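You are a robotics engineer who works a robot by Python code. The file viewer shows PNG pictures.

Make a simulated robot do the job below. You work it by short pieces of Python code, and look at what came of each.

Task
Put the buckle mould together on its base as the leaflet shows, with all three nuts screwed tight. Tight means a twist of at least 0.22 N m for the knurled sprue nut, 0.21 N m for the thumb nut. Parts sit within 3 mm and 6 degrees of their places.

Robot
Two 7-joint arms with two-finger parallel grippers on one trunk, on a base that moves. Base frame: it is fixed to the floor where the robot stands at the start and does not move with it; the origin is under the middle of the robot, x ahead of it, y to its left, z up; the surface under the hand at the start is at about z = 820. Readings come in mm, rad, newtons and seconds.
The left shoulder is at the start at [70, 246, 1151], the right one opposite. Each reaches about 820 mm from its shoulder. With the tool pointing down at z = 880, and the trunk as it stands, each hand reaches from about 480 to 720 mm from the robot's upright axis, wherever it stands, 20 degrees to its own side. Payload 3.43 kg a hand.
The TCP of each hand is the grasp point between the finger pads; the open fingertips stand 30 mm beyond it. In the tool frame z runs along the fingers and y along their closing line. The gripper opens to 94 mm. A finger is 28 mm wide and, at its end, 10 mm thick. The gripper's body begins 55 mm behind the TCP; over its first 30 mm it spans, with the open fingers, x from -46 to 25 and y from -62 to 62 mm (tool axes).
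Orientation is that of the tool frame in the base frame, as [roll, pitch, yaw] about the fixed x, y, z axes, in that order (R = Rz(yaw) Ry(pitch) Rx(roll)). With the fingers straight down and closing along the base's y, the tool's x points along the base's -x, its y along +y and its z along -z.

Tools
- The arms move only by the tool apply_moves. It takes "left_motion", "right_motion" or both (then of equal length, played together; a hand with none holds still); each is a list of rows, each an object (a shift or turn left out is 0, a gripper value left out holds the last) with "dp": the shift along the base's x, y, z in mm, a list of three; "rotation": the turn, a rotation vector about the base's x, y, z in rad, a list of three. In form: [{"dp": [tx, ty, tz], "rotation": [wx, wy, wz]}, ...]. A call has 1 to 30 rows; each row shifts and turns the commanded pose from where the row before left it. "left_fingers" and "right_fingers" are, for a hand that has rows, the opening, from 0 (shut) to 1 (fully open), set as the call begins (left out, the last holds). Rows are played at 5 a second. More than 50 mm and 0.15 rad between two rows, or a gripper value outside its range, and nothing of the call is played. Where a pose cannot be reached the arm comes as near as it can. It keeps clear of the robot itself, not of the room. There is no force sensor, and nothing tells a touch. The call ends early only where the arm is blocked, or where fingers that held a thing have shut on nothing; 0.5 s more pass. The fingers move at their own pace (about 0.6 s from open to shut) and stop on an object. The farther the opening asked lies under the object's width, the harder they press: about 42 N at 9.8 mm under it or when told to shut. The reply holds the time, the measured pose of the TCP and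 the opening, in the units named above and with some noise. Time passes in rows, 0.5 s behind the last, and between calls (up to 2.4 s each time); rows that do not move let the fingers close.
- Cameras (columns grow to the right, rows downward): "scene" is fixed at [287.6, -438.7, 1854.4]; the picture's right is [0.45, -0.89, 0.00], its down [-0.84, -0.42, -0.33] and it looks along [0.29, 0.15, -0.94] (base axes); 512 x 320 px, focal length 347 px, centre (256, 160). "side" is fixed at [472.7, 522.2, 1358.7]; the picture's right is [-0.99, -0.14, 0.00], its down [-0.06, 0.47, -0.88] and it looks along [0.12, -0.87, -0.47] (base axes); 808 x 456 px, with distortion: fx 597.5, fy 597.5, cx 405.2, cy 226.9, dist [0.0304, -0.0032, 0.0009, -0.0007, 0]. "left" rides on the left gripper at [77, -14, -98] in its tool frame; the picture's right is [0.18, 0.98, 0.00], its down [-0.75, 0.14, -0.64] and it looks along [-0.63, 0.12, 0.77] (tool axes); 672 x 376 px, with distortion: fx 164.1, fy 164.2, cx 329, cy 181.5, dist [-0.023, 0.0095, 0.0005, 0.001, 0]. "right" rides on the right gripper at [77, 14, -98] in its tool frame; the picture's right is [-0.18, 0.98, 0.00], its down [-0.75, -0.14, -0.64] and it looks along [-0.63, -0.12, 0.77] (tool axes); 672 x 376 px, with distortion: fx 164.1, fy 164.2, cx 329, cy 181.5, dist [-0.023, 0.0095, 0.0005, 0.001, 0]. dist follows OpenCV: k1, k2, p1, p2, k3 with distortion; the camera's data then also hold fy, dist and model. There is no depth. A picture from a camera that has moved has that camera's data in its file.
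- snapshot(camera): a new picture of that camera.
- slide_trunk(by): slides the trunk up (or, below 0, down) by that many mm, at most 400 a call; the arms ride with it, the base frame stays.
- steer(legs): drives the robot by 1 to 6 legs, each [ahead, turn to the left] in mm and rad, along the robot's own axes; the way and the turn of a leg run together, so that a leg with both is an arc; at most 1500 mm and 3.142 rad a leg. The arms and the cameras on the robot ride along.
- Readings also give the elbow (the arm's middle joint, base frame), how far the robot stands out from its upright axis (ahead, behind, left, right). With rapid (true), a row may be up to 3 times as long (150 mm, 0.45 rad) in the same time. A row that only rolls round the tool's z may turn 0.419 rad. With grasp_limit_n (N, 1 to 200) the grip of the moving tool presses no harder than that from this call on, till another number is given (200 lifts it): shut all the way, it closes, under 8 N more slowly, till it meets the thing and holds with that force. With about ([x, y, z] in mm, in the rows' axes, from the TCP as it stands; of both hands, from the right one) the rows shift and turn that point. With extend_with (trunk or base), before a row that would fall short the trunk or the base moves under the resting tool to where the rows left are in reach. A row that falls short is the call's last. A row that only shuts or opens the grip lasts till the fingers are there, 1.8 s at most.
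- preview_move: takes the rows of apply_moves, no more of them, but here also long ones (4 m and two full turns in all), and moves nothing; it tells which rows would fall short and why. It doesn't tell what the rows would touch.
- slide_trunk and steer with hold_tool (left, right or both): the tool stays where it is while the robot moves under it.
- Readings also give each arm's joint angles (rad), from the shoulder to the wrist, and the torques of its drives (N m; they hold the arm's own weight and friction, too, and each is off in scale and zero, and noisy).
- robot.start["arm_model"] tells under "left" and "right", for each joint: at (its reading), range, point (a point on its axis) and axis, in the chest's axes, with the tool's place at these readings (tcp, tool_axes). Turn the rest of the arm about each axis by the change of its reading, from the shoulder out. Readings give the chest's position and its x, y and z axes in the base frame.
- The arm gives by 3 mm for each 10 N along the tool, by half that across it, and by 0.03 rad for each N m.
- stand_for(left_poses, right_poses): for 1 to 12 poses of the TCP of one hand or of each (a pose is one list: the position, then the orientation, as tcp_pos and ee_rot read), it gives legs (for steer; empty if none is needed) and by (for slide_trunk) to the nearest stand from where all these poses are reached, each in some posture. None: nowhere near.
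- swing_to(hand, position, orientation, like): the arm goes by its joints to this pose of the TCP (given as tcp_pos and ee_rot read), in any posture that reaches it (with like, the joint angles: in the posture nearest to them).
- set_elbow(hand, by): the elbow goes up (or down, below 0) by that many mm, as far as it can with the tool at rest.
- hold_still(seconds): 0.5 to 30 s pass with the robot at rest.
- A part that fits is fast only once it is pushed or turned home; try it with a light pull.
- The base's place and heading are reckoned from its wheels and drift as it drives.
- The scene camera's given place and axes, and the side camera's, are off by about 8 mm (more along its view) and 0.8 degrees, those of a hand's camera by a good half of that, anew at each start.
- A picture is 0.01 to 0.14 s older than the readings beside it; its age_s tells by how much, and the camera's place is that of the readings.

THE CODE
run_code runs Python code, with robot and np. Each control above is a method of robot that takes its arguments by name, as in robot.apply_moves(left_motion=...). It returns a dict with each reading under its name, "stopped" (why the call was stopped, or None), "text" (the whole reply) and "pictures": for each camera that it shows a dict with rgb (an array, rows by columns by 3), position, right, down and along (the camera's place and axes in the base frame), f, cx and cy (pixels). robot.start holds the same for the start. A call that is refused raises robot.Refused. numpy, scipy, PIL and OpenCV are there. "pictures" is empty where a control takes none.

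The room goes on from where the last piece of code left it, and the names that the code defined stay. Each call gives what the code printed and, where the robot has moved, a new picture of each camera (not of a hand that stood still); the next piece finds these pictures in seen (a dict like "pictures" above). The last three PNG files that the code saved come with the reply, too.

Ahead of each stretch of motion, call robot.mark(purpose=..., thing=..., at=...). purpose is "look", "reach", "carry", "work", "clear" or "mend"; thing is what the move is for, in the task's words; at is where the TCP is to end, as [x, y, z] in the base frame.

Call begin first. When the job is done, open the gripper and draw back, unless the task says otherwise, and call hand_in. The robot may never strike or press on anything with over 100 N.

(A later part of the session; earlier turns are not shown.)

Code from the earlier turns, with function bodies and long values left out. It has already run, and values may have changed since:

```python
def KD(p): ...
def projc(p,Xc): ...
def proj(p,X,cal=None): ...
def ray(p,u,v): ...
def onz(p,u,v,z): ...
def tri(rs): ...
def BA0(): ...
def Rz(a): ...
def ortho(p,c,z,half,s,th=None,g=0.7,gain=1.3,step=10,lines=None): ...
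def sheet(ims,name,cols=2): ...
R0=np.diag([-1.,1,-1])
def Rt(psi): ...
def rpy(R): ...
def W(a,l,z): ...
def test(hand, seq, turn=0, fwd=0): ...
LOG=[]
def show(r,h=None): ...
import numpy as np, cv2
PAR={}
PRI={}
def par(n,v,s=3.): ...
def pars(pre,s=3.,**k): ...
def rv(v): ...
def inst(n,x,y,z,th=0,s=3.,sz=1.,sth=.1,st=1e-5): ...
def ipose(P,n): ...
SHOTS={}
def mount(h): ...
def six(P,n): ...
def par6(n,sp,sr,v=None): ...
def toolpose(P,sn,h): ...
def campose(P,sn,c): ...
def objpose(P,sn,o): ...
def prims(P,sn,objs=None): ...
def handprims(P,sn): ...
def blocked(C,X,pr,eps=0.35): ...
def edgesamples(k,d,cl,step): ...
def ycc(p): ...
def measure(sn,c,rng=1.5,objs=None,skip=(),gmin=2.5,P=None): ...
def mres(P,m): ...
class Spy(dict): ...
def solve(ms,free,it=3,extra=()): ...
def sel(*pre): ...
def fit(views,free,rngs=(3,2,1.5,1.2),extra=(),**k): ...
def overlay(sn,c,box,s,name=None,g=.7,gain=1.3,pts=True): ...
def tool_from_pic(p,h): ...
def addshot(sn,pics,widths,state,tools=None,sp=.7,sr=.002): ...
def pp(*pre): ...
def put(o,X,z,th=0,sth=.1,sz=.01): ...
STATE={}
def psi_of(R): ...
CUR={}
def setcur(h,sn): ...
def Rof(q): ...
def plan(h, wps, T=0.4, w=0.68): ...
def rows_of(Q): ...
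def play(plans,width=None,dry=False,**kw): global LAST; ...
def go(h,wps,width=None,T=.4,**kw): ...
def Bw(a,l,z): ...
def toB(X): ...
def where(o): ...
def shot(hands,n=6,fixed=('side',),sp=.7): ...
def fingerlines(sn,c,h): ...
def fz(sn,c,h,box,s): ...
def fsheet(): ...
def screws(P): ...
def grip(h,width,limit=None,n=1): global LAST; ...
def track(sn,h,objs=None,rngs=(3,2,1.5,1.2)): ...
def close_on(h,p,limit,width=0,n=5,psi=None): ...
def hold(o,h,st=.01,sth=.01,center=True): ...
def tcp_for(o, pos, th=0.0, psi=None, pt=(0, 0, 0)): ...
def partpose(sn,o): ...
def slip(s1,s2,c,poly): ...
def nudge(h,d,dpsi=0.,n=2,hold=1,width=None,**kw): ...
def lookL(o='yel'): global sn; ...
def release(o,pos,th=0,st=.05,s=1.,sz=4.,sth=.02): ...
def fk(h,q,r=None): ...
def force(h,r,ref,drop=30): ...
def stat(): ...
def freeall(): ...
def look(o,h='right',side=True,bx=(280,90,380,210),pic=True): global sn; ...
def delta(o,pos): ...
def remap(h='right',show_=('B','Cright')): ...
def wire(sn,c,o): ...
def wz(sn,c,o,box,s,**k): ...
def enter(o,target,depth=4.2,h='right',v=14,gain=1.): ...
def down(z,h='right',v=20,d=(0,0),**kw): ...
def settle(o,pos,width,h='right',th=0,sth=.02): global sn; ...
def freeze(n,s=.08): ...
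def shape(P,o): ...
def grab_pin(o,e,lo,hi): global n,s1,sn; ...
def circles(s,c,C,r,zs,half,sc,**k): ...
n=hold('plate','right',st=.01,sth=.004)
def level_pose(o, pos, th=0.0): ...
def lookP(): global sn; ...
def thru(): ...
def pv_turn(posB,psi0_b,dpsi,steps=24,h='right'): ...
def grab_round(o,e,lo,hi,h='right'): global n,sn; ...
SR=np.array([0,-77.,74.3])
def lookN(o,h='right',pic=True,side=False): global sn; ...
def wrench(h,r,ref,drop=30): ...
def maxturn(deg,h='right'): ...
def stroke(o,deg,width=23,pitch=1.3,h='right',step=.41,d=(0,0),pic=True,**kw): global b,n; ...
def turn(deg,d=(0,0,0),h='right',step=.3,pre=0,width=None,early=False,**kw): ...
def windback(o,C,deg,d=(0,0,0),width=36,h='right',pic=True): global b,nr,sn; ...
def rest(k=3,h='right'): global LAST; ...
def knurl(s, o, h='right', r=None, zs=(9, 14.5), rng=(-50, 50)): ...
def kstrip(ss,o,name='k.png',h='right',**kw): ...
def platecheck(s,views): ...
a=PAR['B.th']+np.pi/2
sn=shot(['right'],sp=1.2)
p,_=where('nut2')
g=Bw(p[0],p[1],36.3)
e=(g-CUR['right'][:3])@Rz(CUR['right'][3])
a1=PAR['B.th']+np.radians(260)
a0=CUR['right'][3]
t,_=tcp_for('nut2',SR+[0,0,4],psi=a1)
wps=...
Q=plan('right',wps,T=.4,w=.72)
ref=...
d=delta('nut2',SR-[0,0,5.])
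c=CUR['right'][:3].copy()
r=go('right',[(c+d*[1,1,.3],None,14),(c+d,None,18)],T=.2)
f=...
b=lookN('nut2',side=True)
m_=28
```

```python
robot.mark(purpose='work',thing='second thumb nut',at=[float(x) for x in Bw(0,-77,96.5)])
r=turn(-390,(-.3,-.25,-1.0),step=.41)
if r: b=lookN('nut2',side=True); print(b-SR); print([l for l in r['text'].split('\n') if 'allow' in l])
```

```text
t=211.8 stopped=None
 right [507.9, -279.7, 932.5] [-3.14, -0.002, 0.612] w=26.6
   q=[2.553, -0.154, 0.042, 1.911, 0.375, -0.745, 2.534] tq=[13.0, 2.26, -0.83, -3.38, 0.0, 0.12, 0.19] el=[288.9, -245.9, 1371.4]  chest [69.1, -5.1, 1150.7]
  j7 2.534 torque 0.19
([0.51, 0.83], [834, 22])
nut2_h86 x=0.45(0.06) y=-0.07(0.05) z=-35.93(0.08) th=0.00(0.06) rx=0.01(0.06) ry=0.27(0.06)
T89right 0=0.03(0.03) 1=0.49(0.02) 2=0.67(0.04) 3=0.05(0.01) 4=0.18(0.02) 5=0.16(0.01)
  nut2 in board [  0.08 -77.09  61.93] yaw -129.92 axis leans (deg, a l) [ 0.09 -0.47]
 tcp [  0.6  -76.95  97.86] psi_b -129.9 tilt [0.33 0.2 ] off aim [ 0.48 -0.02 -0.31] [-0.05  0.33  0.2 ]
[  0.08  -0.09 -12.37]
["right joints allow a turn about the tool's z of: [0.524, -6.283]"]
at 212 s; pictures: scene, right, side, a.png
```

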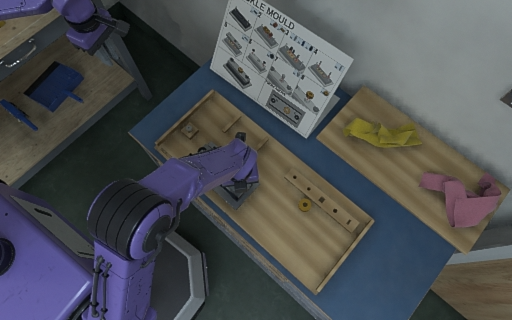

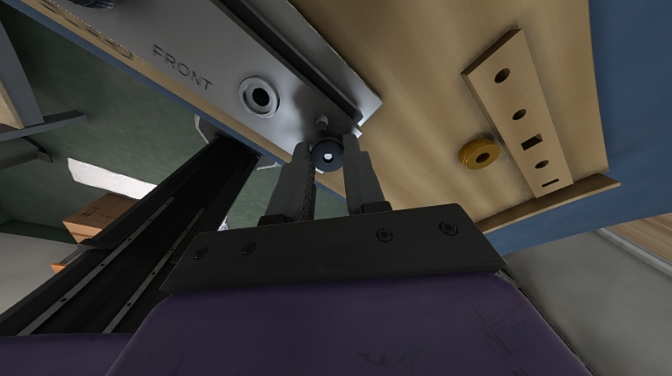

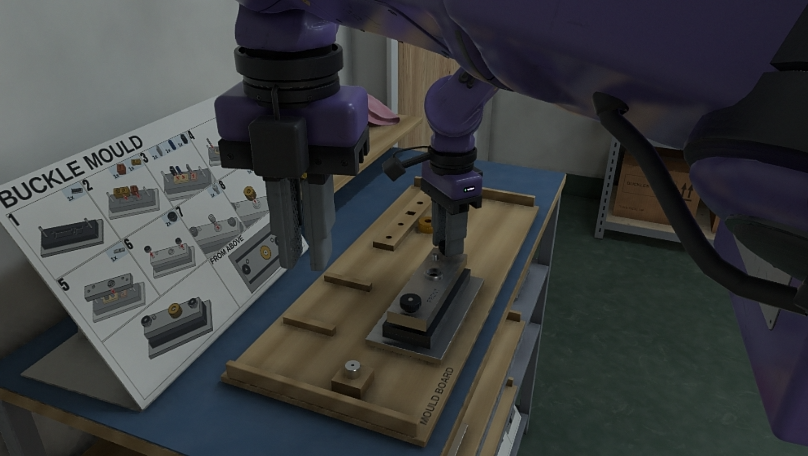

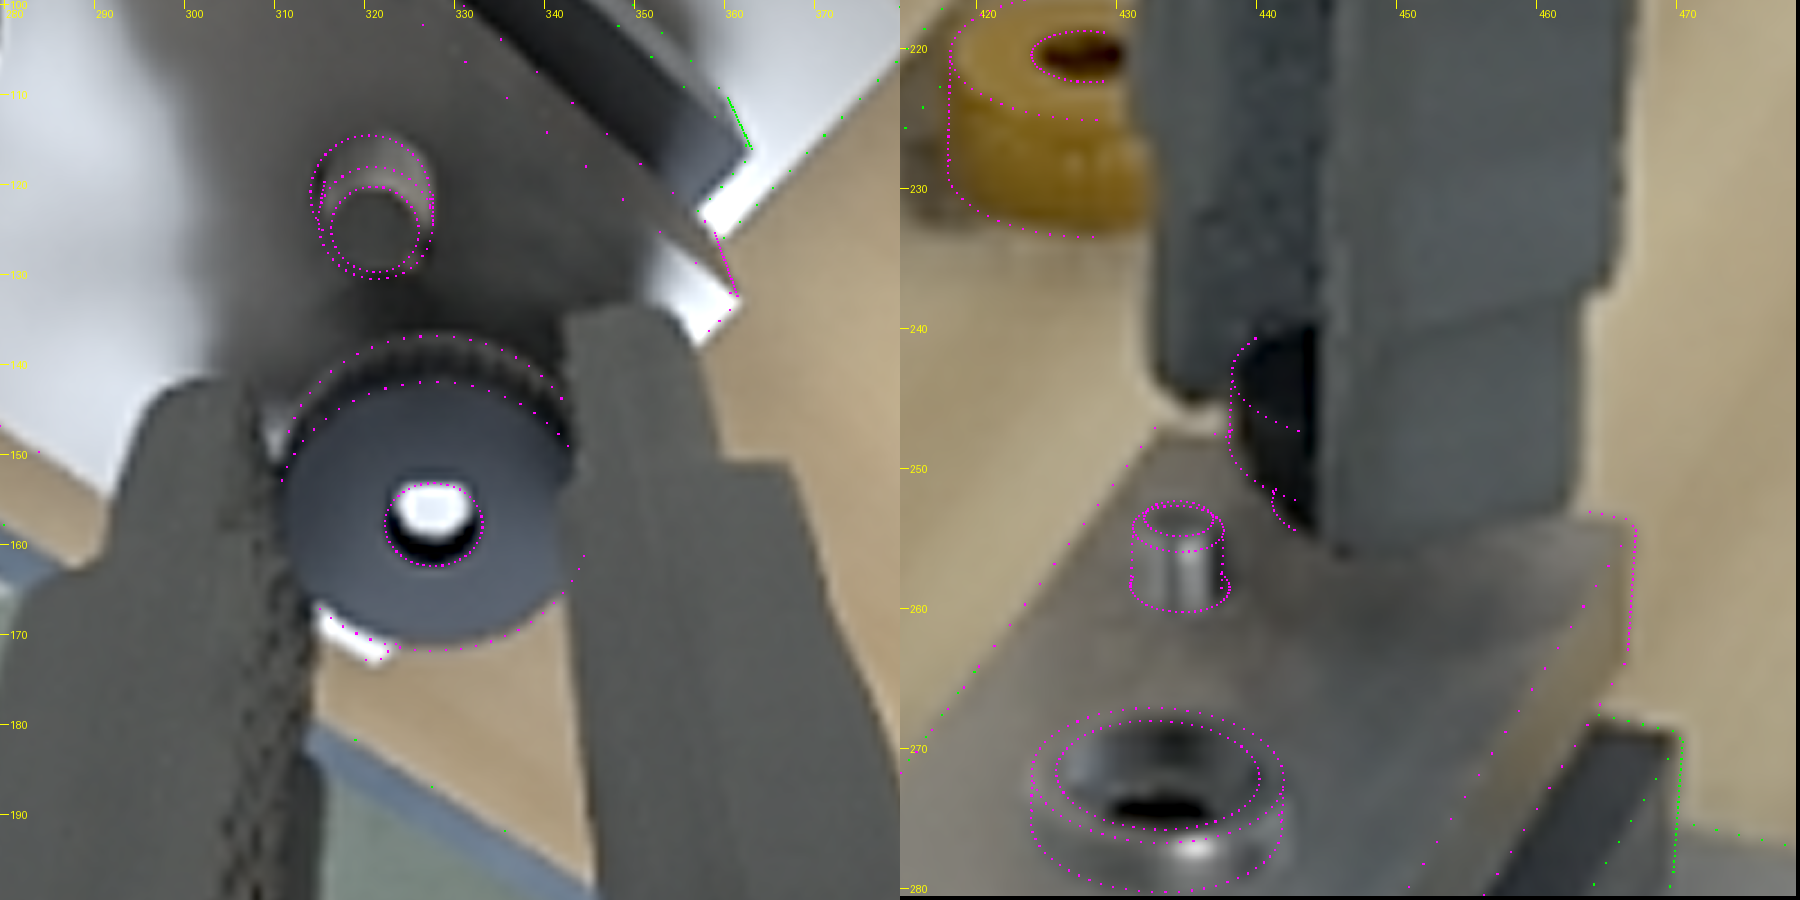

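```python
def lat(): return (b-toB(CUR['right'][:3]))[:2]
e=windback('nut2',SR,375,(0,0,2.0),pic=False); print(b,lat())
if e is not None and np.hypot(*e[:2])<1.3:
    zt=toB(CUR['right'][:3])[2]
    r=stroke('nut2',-375,pitch=1.25,d=lat()*.7)
```

```text
t=216.2 stopped=None
 right [508.2, -279.7, 932.9] [-3.136, 0.009, 0.88] w=35.5
   q=[1.93, 0.855, 1.07, 1.906, -0.96, -1.541, -2.765] tq=[15.07, -0.96, 6.62, -0.97, 0.14, 0.01, 0.07] el=[265.6, -491.5, 1210.7]  chest [71.8, -5.9, 1151.8]
  j7 -2.765 torque 0.07
track ([0.51], [503])
T90right 0=-0.31(0.03) 1=0.79(0.03) 2=0.61(0.05) 3=0.11(0.02) 4=0.18(0.02) 5=-0.21(0.01)
 off from aim [ 0.33 -0.11 -1.79] deg [-0.09 -0.05  0.65]  in board [  0.95 -76.98  98.07] psi 244.9948347085847 tilt [-0.05  0.65]
([0.94, 1.35], [118, 40])
  nut2 in board [  0.21 -77.03  61.97] yaw -0.00 axis leans (deg, a l) [-0. -0.]
 nut in hand frame [  0.08  -0.35 -36.1 ]  tips z 68.77
[  0.21 -77.03  61.97] [-0.74 -0.06]
held [  0.08  -0.35 -36.1 ] 115.00398706926667
t=220.7 stopped=None
 right [505.9, -279.8, 929.5] [-3.136, 0.004, 0.617] w=27.1
   q=[2.55, -0.143, 0.051, 1.909, 0.349, -0.747, 2.55] tq=[14.56, 3.61, -0.14, -3.1, 0.25, 0.06, 0.14] el=[289.8, -245.1, 1372.5]  chest [71.6, -5.8, 1151.6]
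  j7 2.550 torque 0.14
([0.53, 0.74], [839, 21])
nut2_h90 x=0.47(0.08) y=-0.03(0.06) z=-36.19(0.11) rx=0.02(0.11) ry=0.20(0.11)
T91right 0=0.68(0.03) 1=1.65(0.02) 2=-0.40(0.04) 3=0.10(0.01) 4=0.12(0.02) 5=0.03(0.01)
  nut2 in board [  0.03 -77.2   60.66] yaw -129.90 axis leans (deg, a l) [ 0.38 -0.29]
 tcp [  0.68 -76.95  96.85] psi_b -129.9 tilt [0.27 0.47] off aim [0.25 0.07 0.09] [0.1  0.27 0.47]
at 221 s; pictures: scene, side, a.png
```

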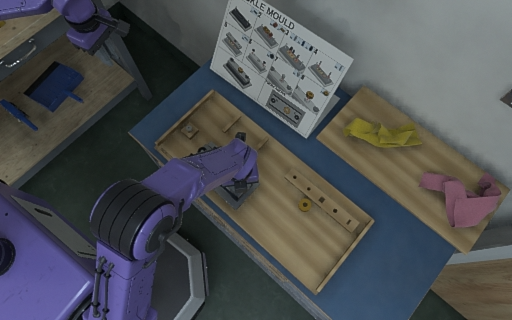

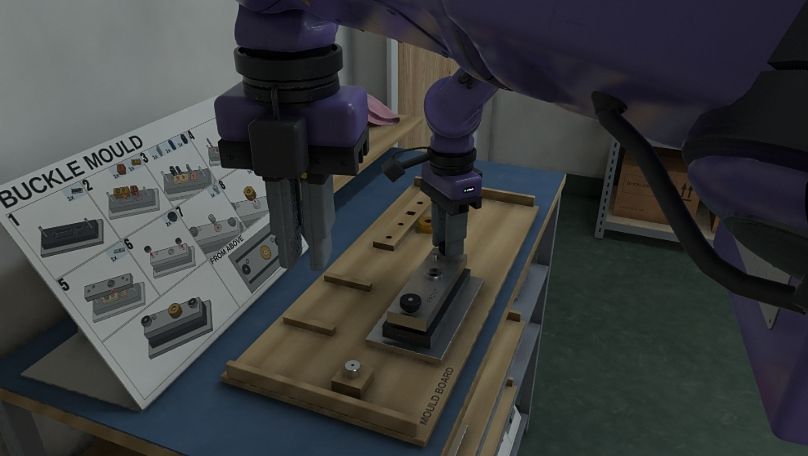

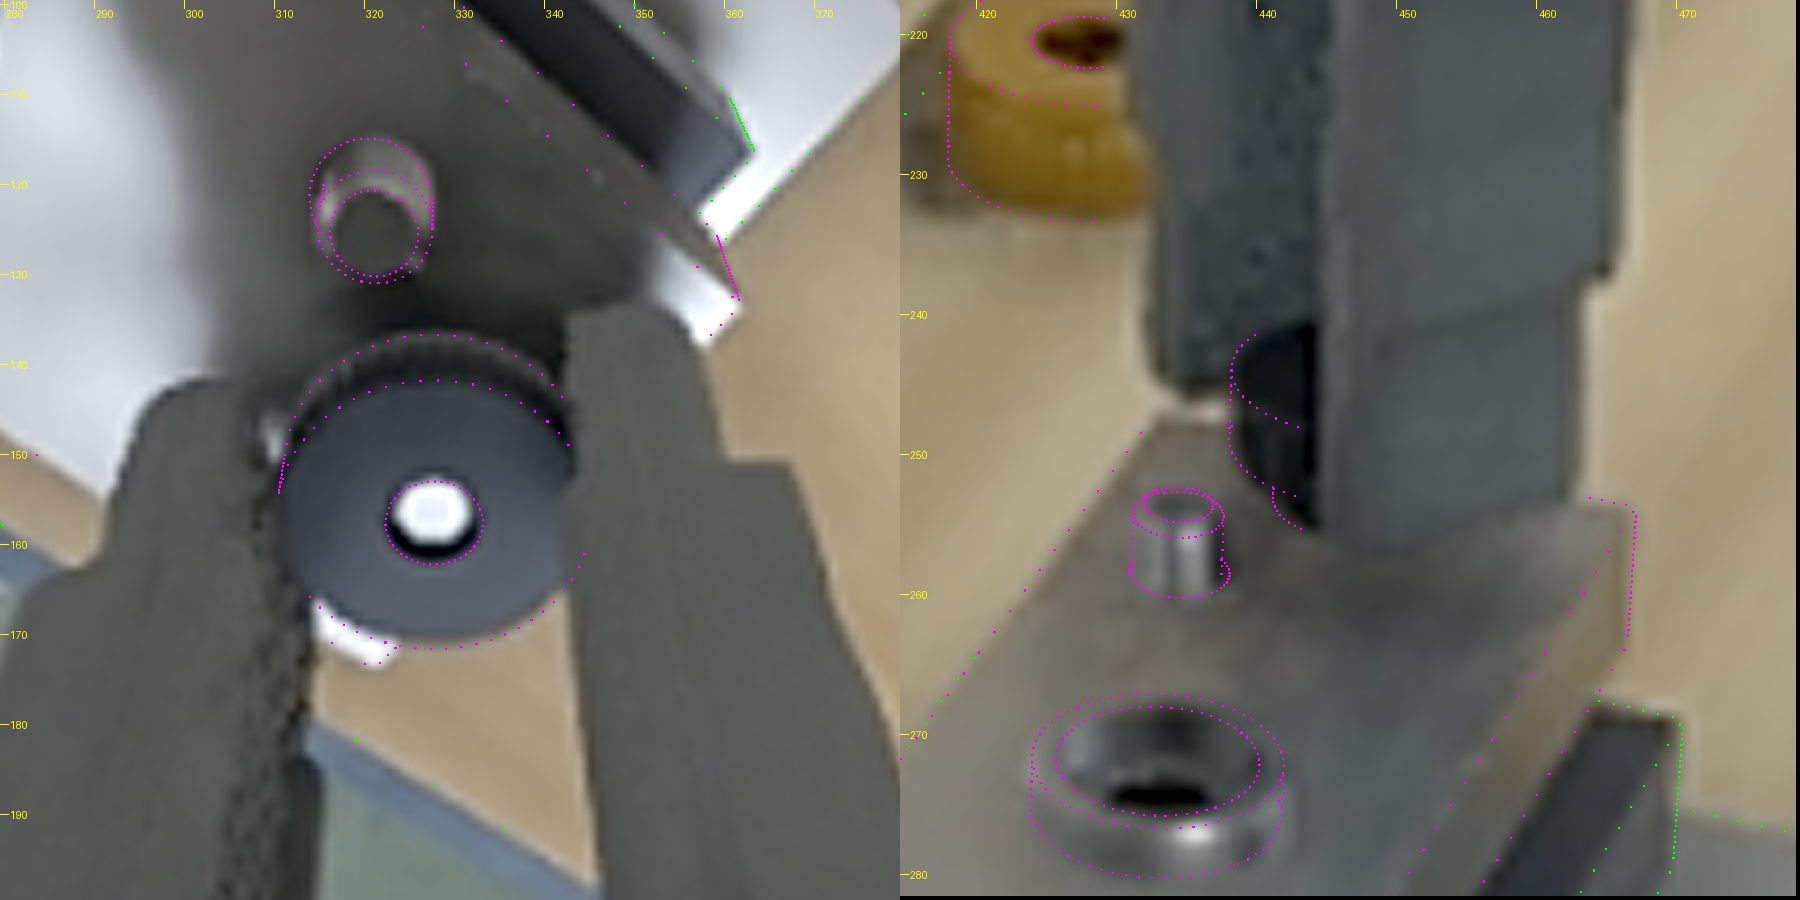

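```python
e=windback('nut2',SR,375,(0,0,1.5),pic=False); print(b,lat())
if e is not None and np.hypot(*e[:2])<1.3 and toB(CUR['right'][:3])[2]>97.7:
    r=stroke('nut2',-375,pitch=1.25,d=lat()*.7,pic=False)
    if r and not r['stopped']:
        e=windback('nut2',SR,380,(0,0,1.2)); print(b,lat())
```

```text
t=225.1 stopped=None
 right [509.6, -279.8, 930.7] [-3.137, 0.01, 0.887] w=36.1
   q=[1.925, 0.857, 1.075, 1.909, -0.962, -1.545, -2.766] tq=[14.87, -2.39, 6.61, -0.95, 0.07, 0.09, 0.07] el=[267.6, -490.7, 1212.4]  chest [71.8, -5.9, 1151.3]
  j7 -2.766 torque 0.07
track ([0.47], [507])
T92right 0=-0.29(0.03) 1=-0.57(0.03) 2=-0.26(0.05) 3=0.16(0.02) 4=0.13(0.02) 5=-0.25(0.01)
 off from aim [-0.54 -0.2  -0.69] deg [ 0.27 -0.07  0.7 ]  in board [  0.21 -77.28  97.66] psi 245.36358618272317 tilt [-0.07  0.7 ]
([0.89, 0.61], [118, 47])
  nut2 in board [  0.27 -77.1   60.59] yaw 0.00 axis leans (deg, a l) [ 0.01 -0.01]
 nut in hand frame [ -0.51   0.3  -37.06]  tips z 68.36
[  0.27 -77.1   60.59] [0.06 0.18]
at 225 s; pictures: scene, right, side
```

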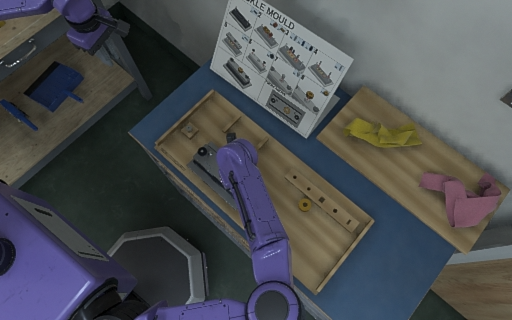

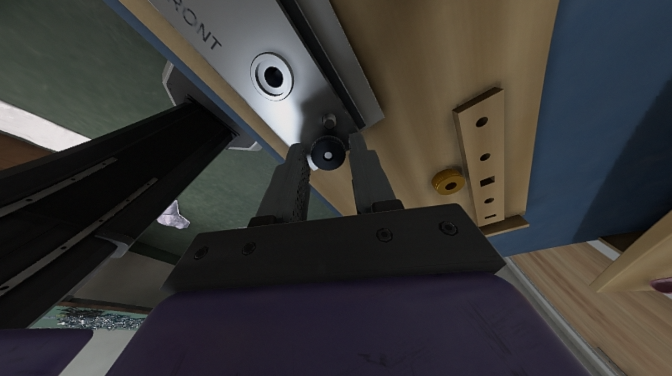

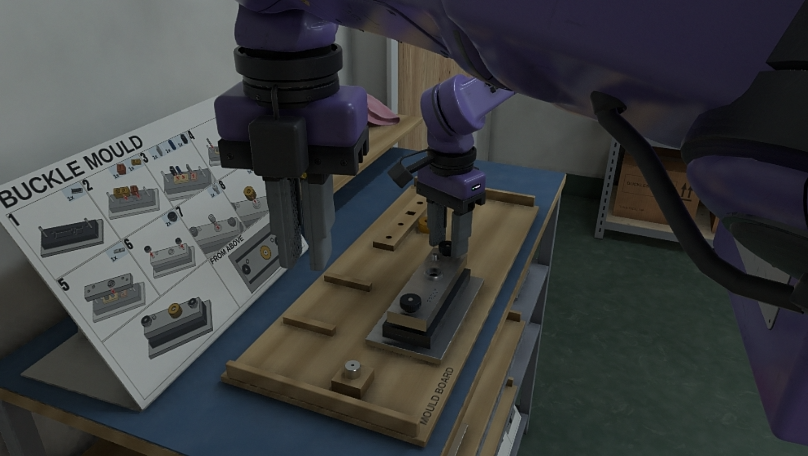

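```python
r=stroke('nut2',-375,pitch=1.1,d=lat()*.7,pic=False)
if r and not r['stopped']:
    e=windback('nut2',SR,380,(0,0,1.5)); print(b,lat()); platecheck(sn,['side'])
```

```text
held [ -0.51   0.3  -37.06] 114.63505176757468
t=229.5 stopped=None
 right [507.3, -280.4, 929.8] [-3.14, 0.003, 0.616] w=27.4
   q=[2.55, -0.143, 0.052, 1.913, 0.342, -0.738, 2.552] tq=[15.93, 2.54, -0.43, -4.29, 0.0, 0.19, 0.15] el=[287.7, -247.8, 1371.6]  chest [71.8, -6.0, 1151.7]
  j7 2.552 torque 0.15
([0.5, 0.93], [835, 26])
nut2_h92 x=-0.05(0.08) y=-0.15(0.05) z=-36.86(0.11) rx=0.04(0.11) ry=0.08(0.11)
T93right 0=1.11(0.03) 1=0.34(0.02) 2=0.60(0.04) 3=0.09(0.01) 4=0.21(0.02) 5=0.03(0.01)
  nut2 in board [  0.07 -77.03  59.18] yaw -129.77 axis leans (deg, a l) [ 0.3  -0.12]
 tcp [  0.4  -77.22  96.03] psi_b -129.8 tilt [0.18 0.35] off aim [ 0.15 -0.06 -0.48] [-0.14  0.18  0.35]
t=234.3 stopped=None
 right [508.1, -278.8, 931.6] [-3.14, 0.009, 0.97] w=36.1
   q=[1.894, 0.864, 1.112, 1.908, -0.976, -1.567, -2.838] tq=[15.17, -2.23, 6.62, -0.81, 0.12, 0.0, 0.06] el=[266.7, -492.8, 1202.3]  chest [71.8, -6.1, 1152.1]
  j7 -2.838 torque 0.06
track ([0.58], [467])
T94right 0=0.76(0.03) 1=-0.47(0.03) 2=0.40(0.05) 3=0.17(0.03) 4=0.14(0.03) 5=-0.12(0.01)
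 off from aim [1.01 0.25 0.67] deg [ 0.12 -0.04  0.42]  in board [  1.31 -76.71  98.2 ] psi 250.34302772201445 tilt [-0.04  0.42]
([0.71, 0.96], [117, 53])
  nut2 in board [  0.18 -77.09  59.25] yaw -0.00 axis leans (deg, a l) [0.02 0.  ]
 nut in hand frame [  0.55  -0.73 -38.96]  tips z 68.90
[  0.18 -77.09  59.25] [-1.14 -0.37]
([0.52], [286])
plate_c94 x=-0.11(0.11) y=0.63(0.27) z=40.59(0.20) th=0.13(0.04) rx=-0.17(0.06) ry=-0.45(0.16)
at 234 s; pictures: scene, right, side, a.png
```

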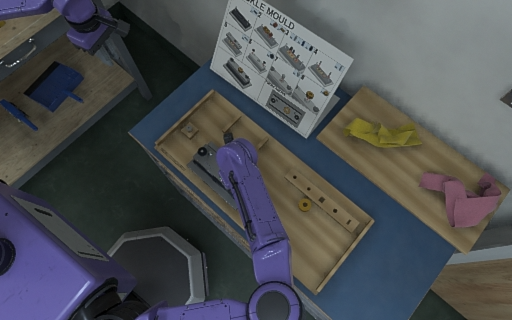

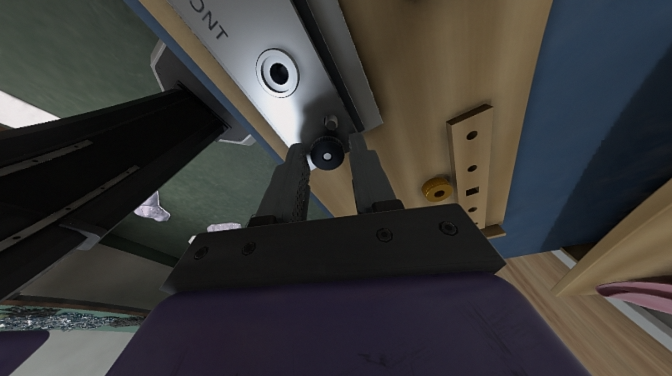

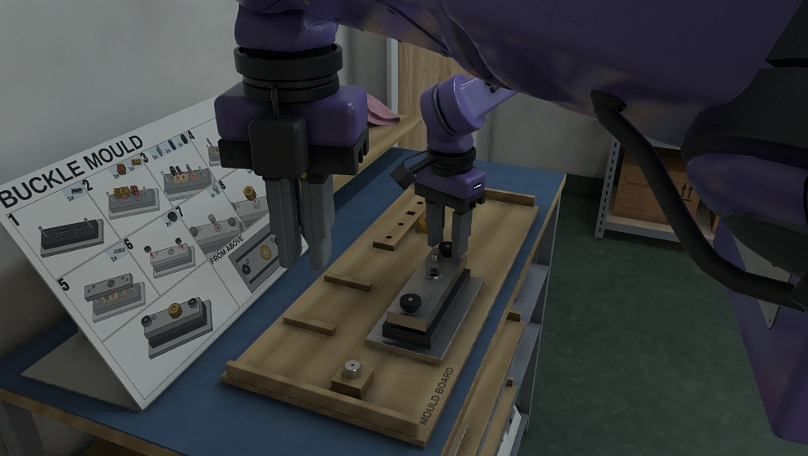

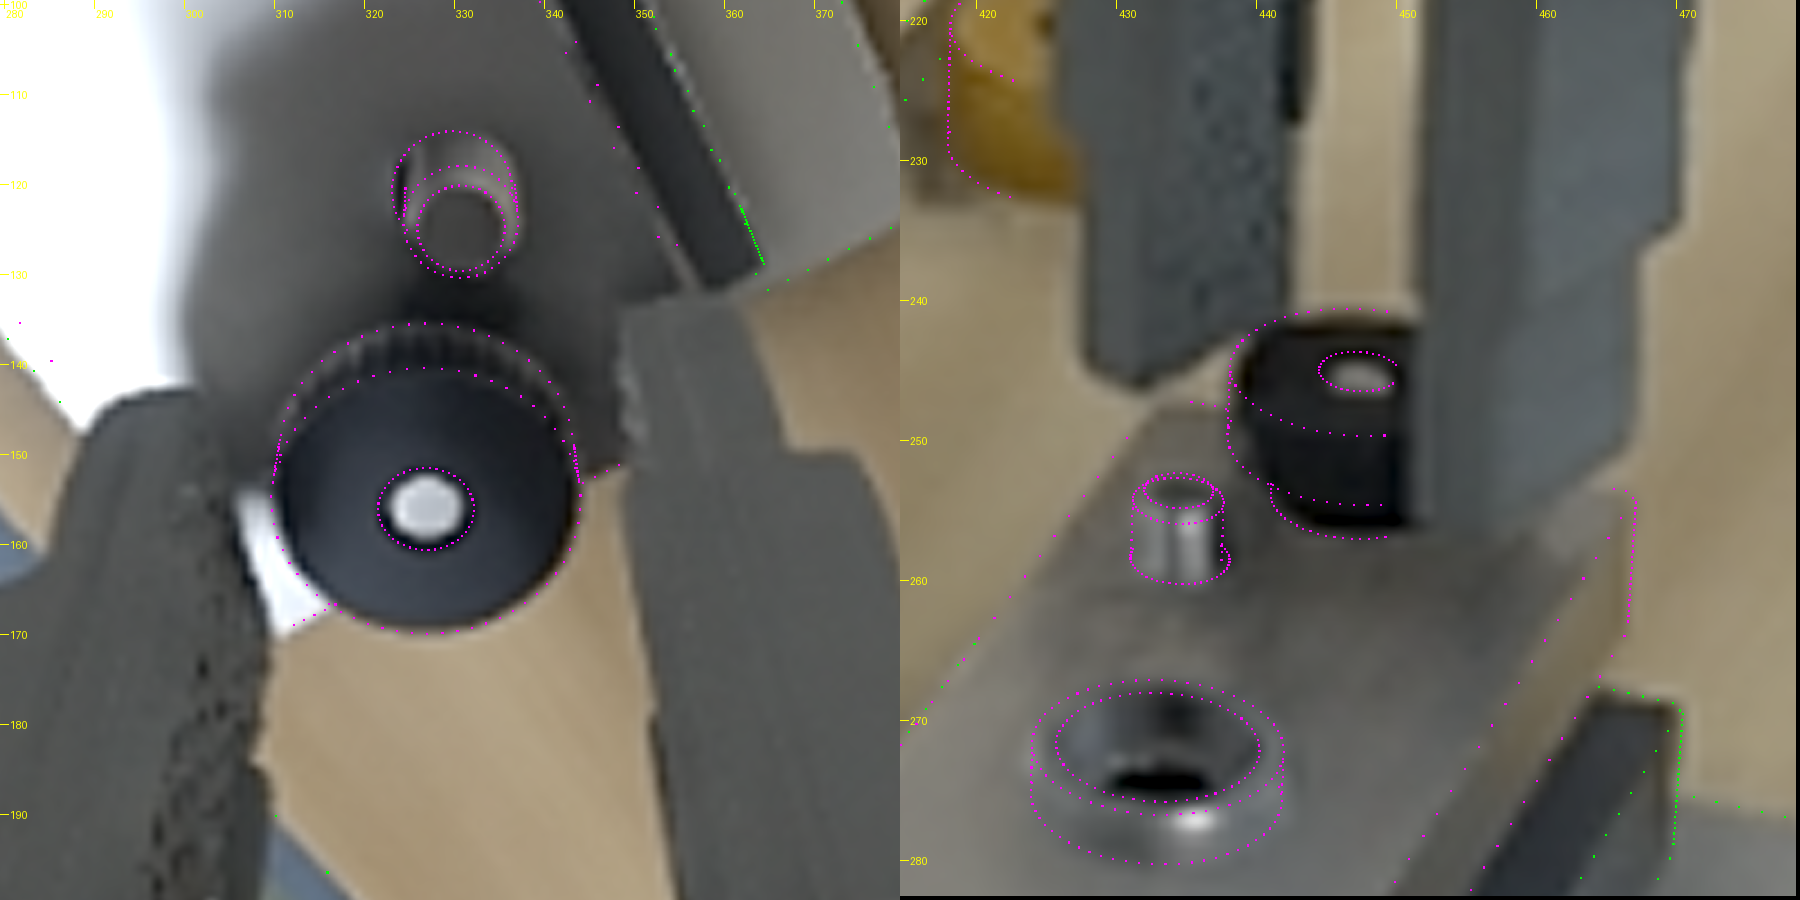

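```python
TQ=[]; KS=[]
r=stroke('nut2',-255,width=0,pitch=1.25,d=lat()*.7,pic=False); tot=255; TQ.append((tot,r['right_joint torques'][6])); KS.append(sn)
while r and not r['stopped'] and TQ[-1][1]<.48 and tot<390:
    st=25 if TQ[-1][1]<.24 else 15
    r=turn(-st,(0,0,-st/290),step=.22); tot+=st
    if r: TQ.append((tot,r['right_joint torques'][6])); b=lookN('nut2',side=True,pic=False); KS.append(sn)
print(TQ); prof=kstrip(KS,'nut2'); platecheck(sn,['side'])
```

```text
held [  0.55  -0.73 -38.96] 109.65650129946832
t=237.7 stopped=None
 right [507.5, -278.4, 929.8] [-3.14, 0.007, 2.797] w=26.7
   q=[2.466, 0.333, 0.346, 1.927, -0.497, -0.876, 1.065] tq=[14.68, -1.36, 2.64, -2.41, 0.16, -0.28, 0.18] el=[279.1, -377.1, 1348.9]  chest [71.7, -5.8, 1150.2]
  j7 1.065 torque 0.18
([0.68, 0.83], [1064, 17])
nut2_h94 x=0.65(0.08) y=-0.14(0.07) z=-38.77(0.12) rx=-0.00(0.11) ry=-0.06(0.11)
T95right 0=0.33(0.02) 1=2.07(0.02) 2=0.16(0.02) 3=0.05(0.01) 4=0.14(0.01) 5=0.02(0.01)
  nut2 in board [ -0.05 -77.08  58.08] yaw -4.92 axis leans (deg, a l) [-0.31  0.11]
 tcp [ -0.85 -76.81  96.85] psi_b -4.9 tilt [-0.17 -0.22] off aim [-1.37  0.17 -0.47] [-0.26 -0.17 -0.22]
t=238.7 stopped=None
 right [507.8, -278.2, 929.7] [-3.141, 0.003, 2.362] w=26.7
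   q=[2.494, 0.236, 0.281, 1.922, -0.356, -0.817, 1.375] tq=[14.82, -0.61, 1.63, -2.57, 0.12, -0.27, 0.2] el=[281.8, -351.2, 1360.4]  chest [71.8, -5.6, 1150.7]
  j7 1.375 torque 0.20
([0.55, 1.17], [554, 27])
nut2_h94 x=0.78(0.09) y=-0.08(0.07) z=-38.79(0.12) rx=-0.02(0.11) ry=0.02(0.11)
T96right 0=0.07(0.03) 1=0.73(0.03) 2=0.43(0.05) 3=-0.10(0.02) 4=0.14(0.02) 5=0.09(0.01)
  nut2 in board [  0.06 -77.    58.04] yaw -29.82 axis leans (deg, a l) [-0.01  0.16]
 tcp [ -0.6  -76.44  96.83] psi_b -29.8 tilt [-0.15 -0.  ] off aim [0.25 0.36 0.06] [ 0.1  -0.15 -0.  ]
t=239.7 stopped=None
 right [508.0, -278.2, 929.6] [3.141, 0.002, 1.927] w=26.7
   q=[2.517, 0.143, 0.222, 1.918, -0.201, -0.773, 1.674] tq=[14.96, 0.2, 1.08, -2.7, 0.13, -0.21, 0.34] el=[283.5, -327.4, 1365.4]  chest [71.5, -4.6, 1150.2]
  j7 1.674 torque 0.34
([0.64, 1.11], [407, 42])
nut2_h94 x=0.83(0.09) y=-0.11(0.07) z=-38.82(0.11) rx=-0.01(0.11) ry=-0.00(0.11)
T97right 0=-0.24(0.03) 1=1.49(0.04) 2=0.32(0.06) 3=-0.23(0.05) 4=0.18(0.02) 5=0.14(0.02)
  nut2 in board [  0.1  -77.04  58.04] yaw -54.65 axis leans (deg, a l) [0.11 0.28]
 tcp [ -0.22 -76.12  96.85] psi_b -54.7 tilt [-0.24  0.17] off aim [0.38 0.33 0.11] [ 0.17 -0.24  0.17]
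t=240.6 stopped=None
 right [507.8, -278.6, 930.6] [-3.14, 0.003, 1.668] w=26.7
   q=[2.529, 0.079, 0.183, 1.918, -0.091, -0.754, 1.841] tq=[14.13, 0.52, 1.25, -1.99, 0.62, -0.27, 0.41] el=[285.5, -307.5, 1372.0]  chest [71.6, -4.9, 1150.2]
  j7 1.841 torque 0.41
([0.66, 0.94], [375, 63])
nut2_h94 x=0.84(0.09) y=-0.01(0.06) z=-38.79(0.11) rx=-0.02(0.11) ry=0.06(0.11)
T98right 0=1.02(0.04) 1=0.21(0.03) 2=1.05(0.06) 3=-0.10(0.04) 4=0.11(0.02) 5=0.16(0.03)
  nut2 in board [  0.08 -77.03  58.09] yaw -69.45 axis leans (deg, a l) [0.27 0.17]
 tcp [ -0.05 -76.08  96.87] psi_b -69.4 tilt [-0.16  0.27] off aim [0.17 0.04 0.07] [ 0.2  -0.16  0.27]
t=241.4 stopped=None
 right [507.9, -279.1, 930.5] [-3.141, -0.001, 1.406] w=26.7
   q=[2.538, 0.037, 0.155, 1.92, -0.005, -0.738, 2.03] tq=[14.2, 1.02, 0.29, -2.03, 0.28, -0.38, 0.38] el=[284.6, -295.6, 1375.8]  chest [71.8, -4.7, 1150.2]
  j7 2.030 torque 0.38
([0.64, 1.04], [449, 48])
nut2_h94 x=0.42(0.08) y=-0.11(0.06) z=-38.82(0.11) rx=-0.01(0.11) ry=0.05(0.11)
T99right 0=-0.14(0.04) 1=0.41(0.03) 2=0.20(0.05) 3=-0.02(0.04) 4=0.23(0.03) 5=0.21(0.02)
  nut2 in board [  0.17 -77.05  57.94] yaw -84.41 axis leans (deg, a l) [ 0.14 -0.08]
 tcp [  0.32 -76.64  96.76] psi_b -84.4 tilt [0.06 0.12] off aim [ 0.38 -0.56 -0.06] [0.04 0.06 0.12]
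t=242.2 stopped=None
 right [507.9, -279.1, 930.4] [-3.14, 0.004, 1.147] w=26.6
   q=[2.545, -0.026, 0.12, 1.916, 0.11, -0.735, 2.203] tq=[14.48, 1.51, 0.29, -2.19, 0.53, -0.23, 0.53] el=[286.0, -280.4, 1373.5]  chest [71.6, -4.9, 1150.2]
  j7 2.203 torque 0.53
([0.63, 1.16], [504, 41])
nut2_h94 x=0.58(0.08) y=-0.11(0.06) z=-38.93(0.11) rx=0.02(0.11) ry=0.15(0.11)
T100right 0=0.81(0.03) 1=1.60(0.03) 2=-0.38(0.05) 3=0.06(0.03) 4=0.13(0.03) 5=0.12(0.02)
  nut2 in board [ -0.01 -77.26  57.94] yaw -99.34 axis leans (deg, a l) [ 0.25 -0.04]
 tcp [  0.39 -76.64  96.87] psi_b -99.3 tilt [-0.03  0.31] off aim [0.07 0.   0.16] [ 0.06 -0.03  0.31]
[(255, 0.18), (280, 0.2), (305, 0.34), (320, 0.41), (335, 0.38), (350, 0.53)]
95 teeth 36.5 amp 0.030 phase deg of period 103
96 teeth 35.0 amp 0.063 phase deg of period 142
97 teeth 35.5 amp 0.074 phase deg of period 142
98 teeth 35.5 amp 0.056 phase deg of period 139
99 teeth 35.0 amp 0.057 phase deg of period -23
100 teeth 36.5 amp 0.043 phase deg of period 55
([0.46], [274])
plate_c100 x=-0.18(0.11) y=0.64(0.27) z=40.56(0.20) th=0.09(0.04) rx=-0.10(0.06) ry=-0.32(0.16)
at 242 s; pictures: scene, right, side, k.png
```

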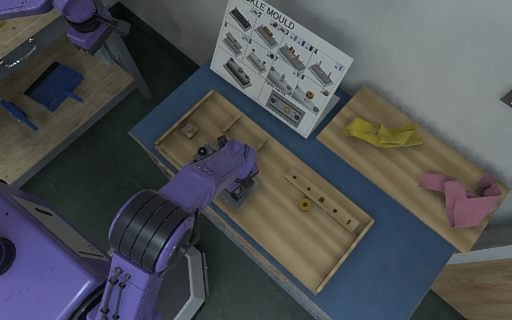

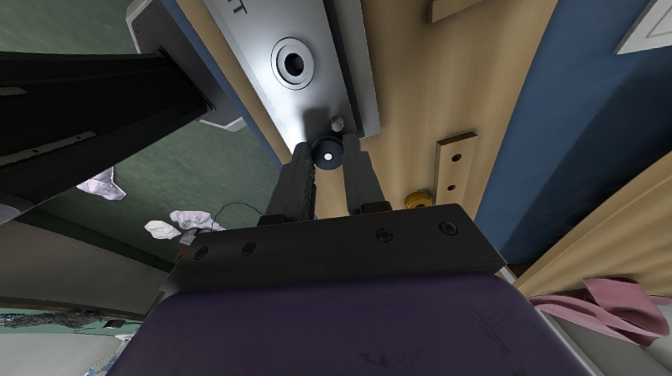

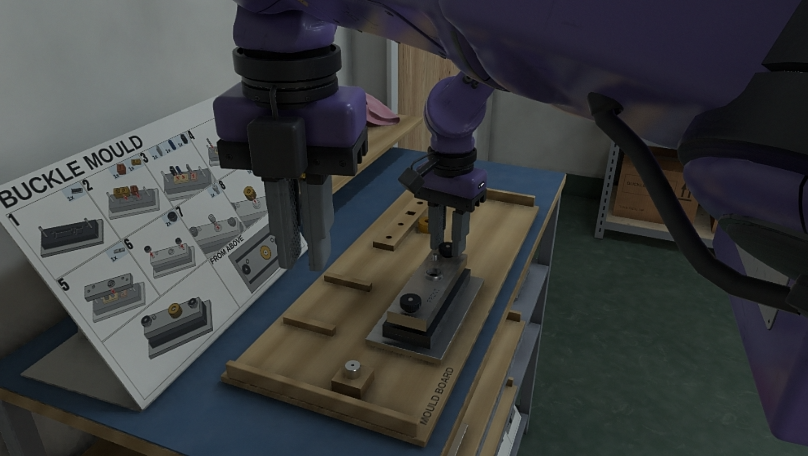

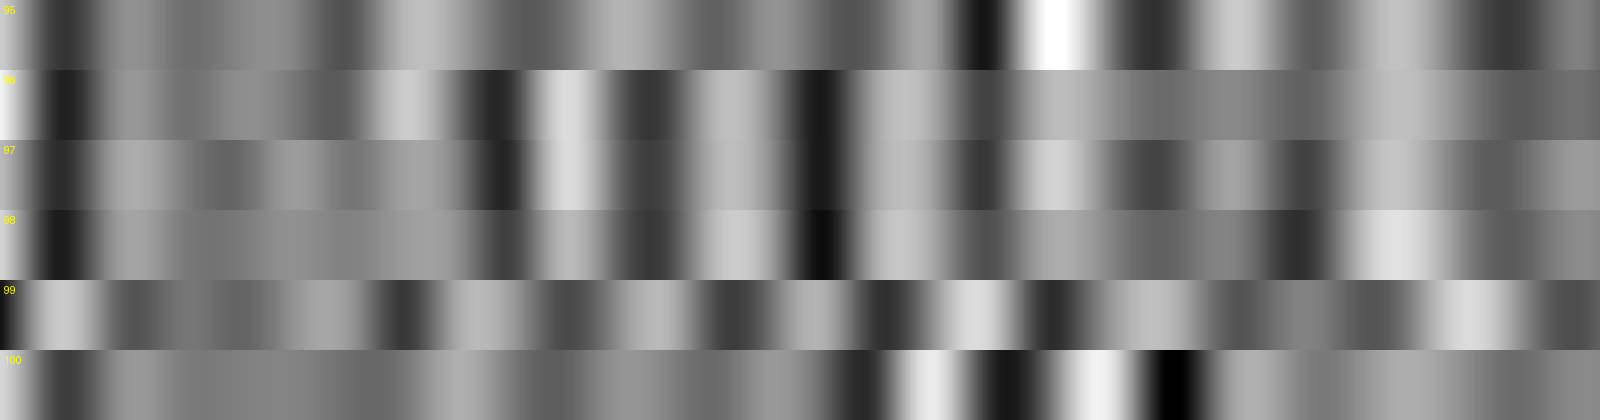

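```python
nr2=release('nut2',(0.05,-77.05,58.05),0,st=.001,s=.1,sz=.2,sth=1e-5)
g=Bw(0,77,97.4); a=PAR['B.th']+np.radians(-10)
robot.mark(purpose='reach',thing='first thumb nut',at=[float(x) for x in g])
c=toB(CUR['right'][:3]); a0=CUR['right'][3]
wps=[(Bw(c[0],c[1],110),a0+.1,60),(Bw(c[0],c[1]+18,117),a0+.3,110),(Bw(0,62,117),a-.32,130),(Bw(0,77,111),a-.16,80),(g,a,30)]
Q=plan('right',wps); Q=np.r_[Q[:1],Q]
r=play({'right':Q},{'right':38})
def look_free(o,h='right',pic=True):
    global sn,b
    sn=shot([h],sp=1.2); track(sn,h,rngs=(5,4,3,2,1.5,1.2)); b=partpose(sn,o)
    e=(Bw(*b)-CUR[h][:3])@(Rof(CUR[h])@R0); print(' part in hand frame',e,' tips z %.2f'%(toB(CUR[h][:3])[2]-29.3))
    if pic: sheet([overlay(sn,h,(280,100,380,200),9),overlay(sn,'side',(Bw(*b)+[0,0,5],(32,32)),14)],'a.png')
    return e
if r: e=look_free('nut1'); print(lat()); platecheck(sn,['side'])
```

```text
t=246.1 stopped=None
 right [546.1, -131.3, 931.7] [-3.14, 0.004, 2.7] w=37.5
   q=[2.325, -0.017, 0.567, 1.667, -0.304, -0.955, 1.353] tq=[15.85, 5.21, 2.8, -3.85, 0.12, -0.02, 0.14] el=[329.0, -277.3, 1329.8]  chest [72.3, -6.9, 1150.9]
track ([0.6], [1225])
T101right 0=0.29(0.03) 1=-1.00(0.02) 2=1.20(0.02) 3=0.01(0.01) 4=0.10(0.02) 5=-0.04(0.01)
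 off from aim [-1.   -0.08 -0.14] deg [-0.47 -0.16  0.01]  in board [-0.95 76.67 97.26] psi -10.4726512750341 tilt [-0.16  0.01]
  nut1 in board [ 0.05 77.   58.2 ] yaw 0.00 axis leans (deg, a l) [-0. -0.]
 part in hand frame [  0.88   0.61 -39.06]  tips z 67.96
[1.   0.33]
([0.31], [185])
plate_c101 x=-0.17(0.11) y=0.50(0.28) z=40.37(0.21) th=0.13(0.05) rx=-0.06(0.06) ry=-0.19(0.19)
at 246 s; pictures: scene, right, side, a.png
```

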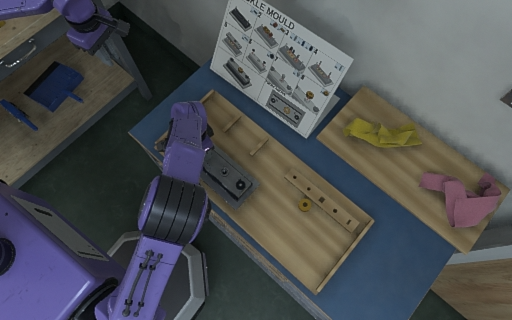

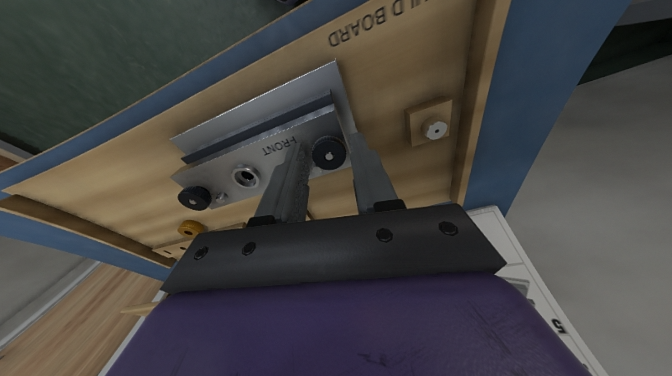

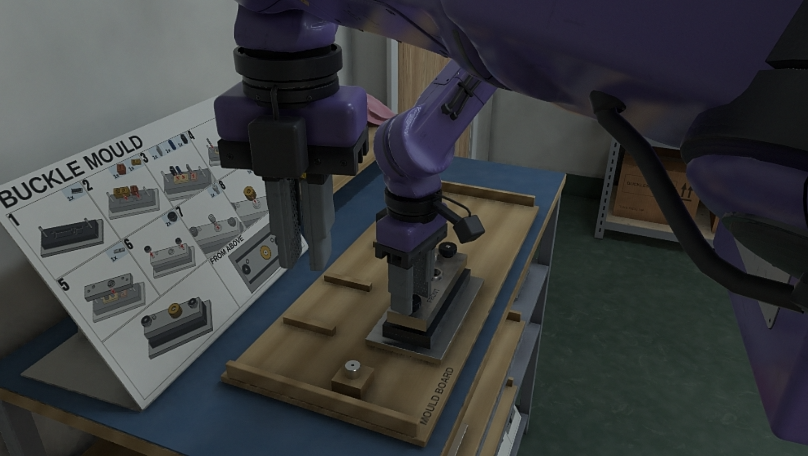

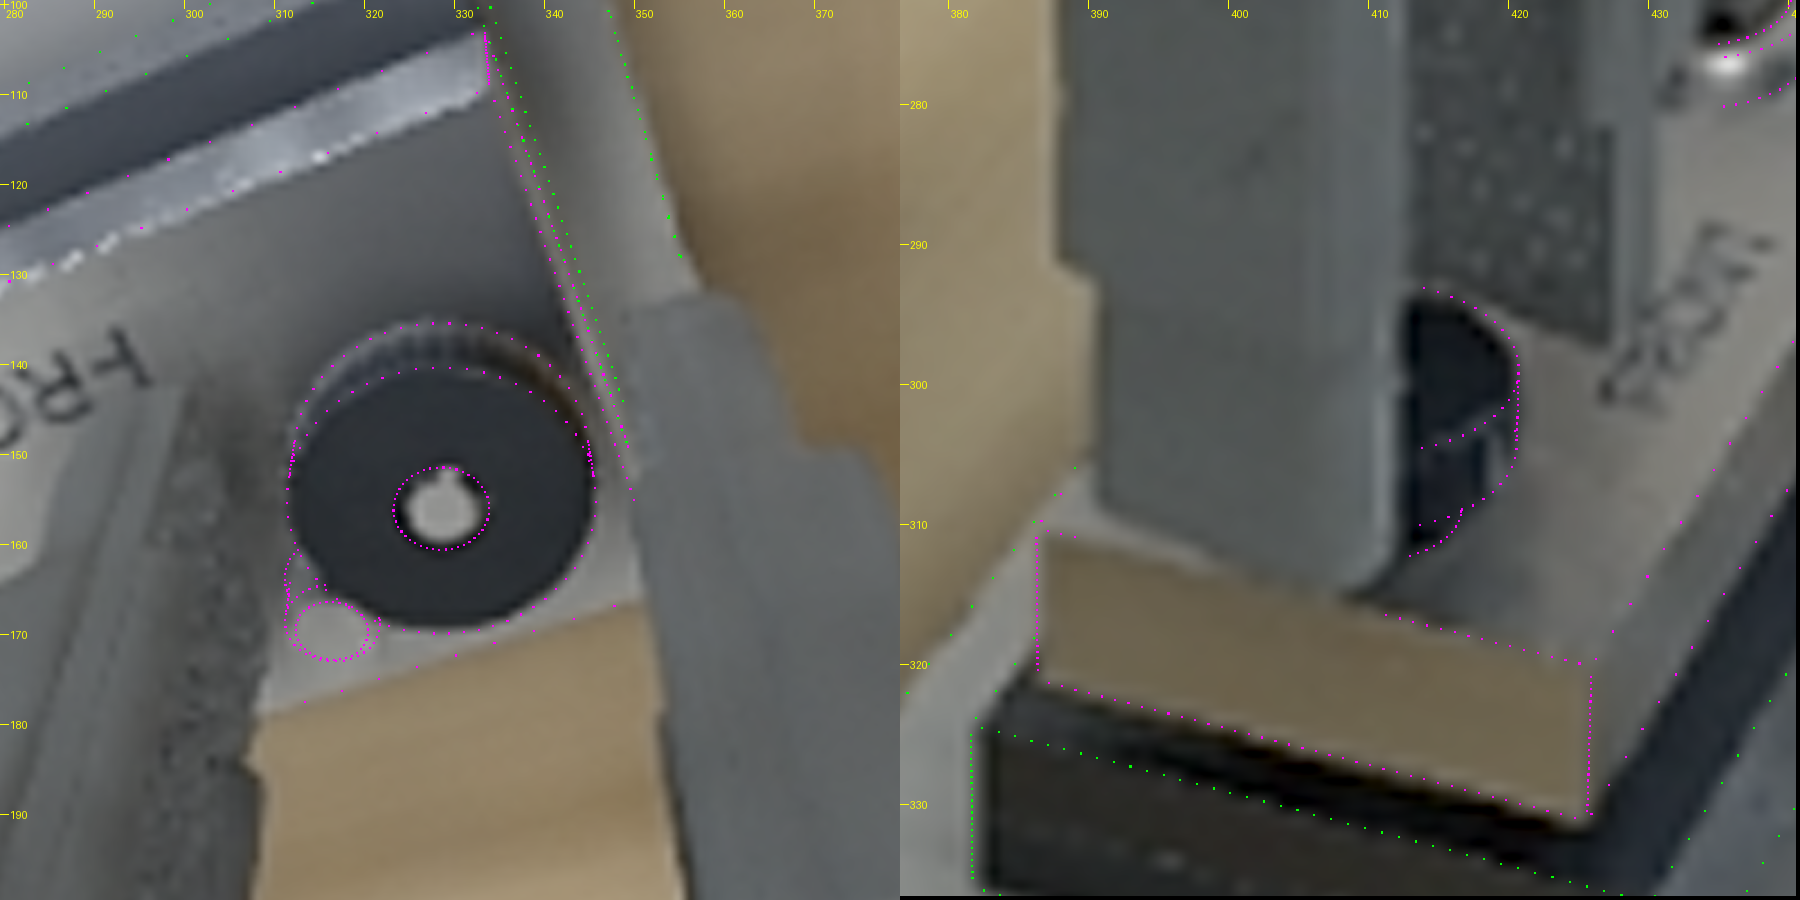

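```python
robot.mark(purpose='work',thing='first thumb nut',at=[float(x) for x in Bw(0,77,96.8)])
KS=[sn]; TQ=[]
nudge('right',(.7,.25,-.3),n=1,hold=0,width=32)
r=stroke('nut1',-25,width=0,pitch=1.,step=.22,pic=False); tot=25; TQ.append((tot,r['right_joint torques'][6])); KS.append(sn)
while r and not r['stopped'] and TQ[-1][1]<.48 and tot<80:
    st=15
    r=turn(-st,(0,0,0),step=.22); tot+=st
    if r: TQ.append((tot,r['right_joint torques'][6])); b=lookN('nut1',side=True,pic=False); KS.append(sn)
print(TQ); prof=kstrip(KS,'nut1'); platecheck(sn,['side'])
```

```text
t=246.7 stopped=None
 right [546.4, -131.1, 931.5] [-3.14, 0.004, 2.7] w=31.5
   q=[2.325, -0.017, 0.567, 1.665, -0.302, -0.955, 1.353] tq=[16.28, 4.87, 2.8, -3.71, 0.05, 0.02, 0.09] el=[328.7, -277.3, 1329.6]  chest [72.2, -6.9, 1150.9]
held [  0.24   0.24 -38.76] 10.472693571633009
t=248.2 stopped=None
 right [546.3, -129.8, 930.6] [3.14, 0.001, 2.273] w=26.9
   q=[2.365, -0.084, 0.504, 1.663, -0.173, -0.918, 1.672] tq=[16.38, 6.21, 1.14, -3.26, 0.29, -0.07, 0.63] el=[323.2, -255.9, 1338.2]  chest [72.6, -5.1, 1150.3]
  j7 1.672 torque 0.63
([0.62, 0.86], [896, 48])
nut1_h101 x=0.01(0.08) y=-0.05(0.06) z=-38.65(0.11) rx=-0.06(0.11) ry=0.03(0.11)
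T102right 0=0.22(0.03) 1=-0.51(0.04) 2=-0.25(0.04) 3=0.07(0.03) 4=0.13(0.02) 5=0.24(0.01)
  nut1 in board [-0.18 77.37 58.27] yaw -34.68 axis leans (deg, a l) [ 0.22 -0.04]
 tcp [-0.06 77.37 96.92] psi_b -34.7 tilt [0.1  0.14] off aim [0.19 0.45 0.03] [0.8  0.1  0.14]
[(25, 0.63)]
101 teeth 34.5 amp 0.036 phase deg of period 72
102 teeth 34.5 amp 0.067 phase deg of period -129
([0.28], [192])
plate_c102 x=-0.14(0.11) y=0.48(0.28) z=40.30(0.21) th=0.13(0.04) rx=-0.11(0.06) ry=-0.20(0.18)
at 248 s; pictures: scene, right, side, k.png
```

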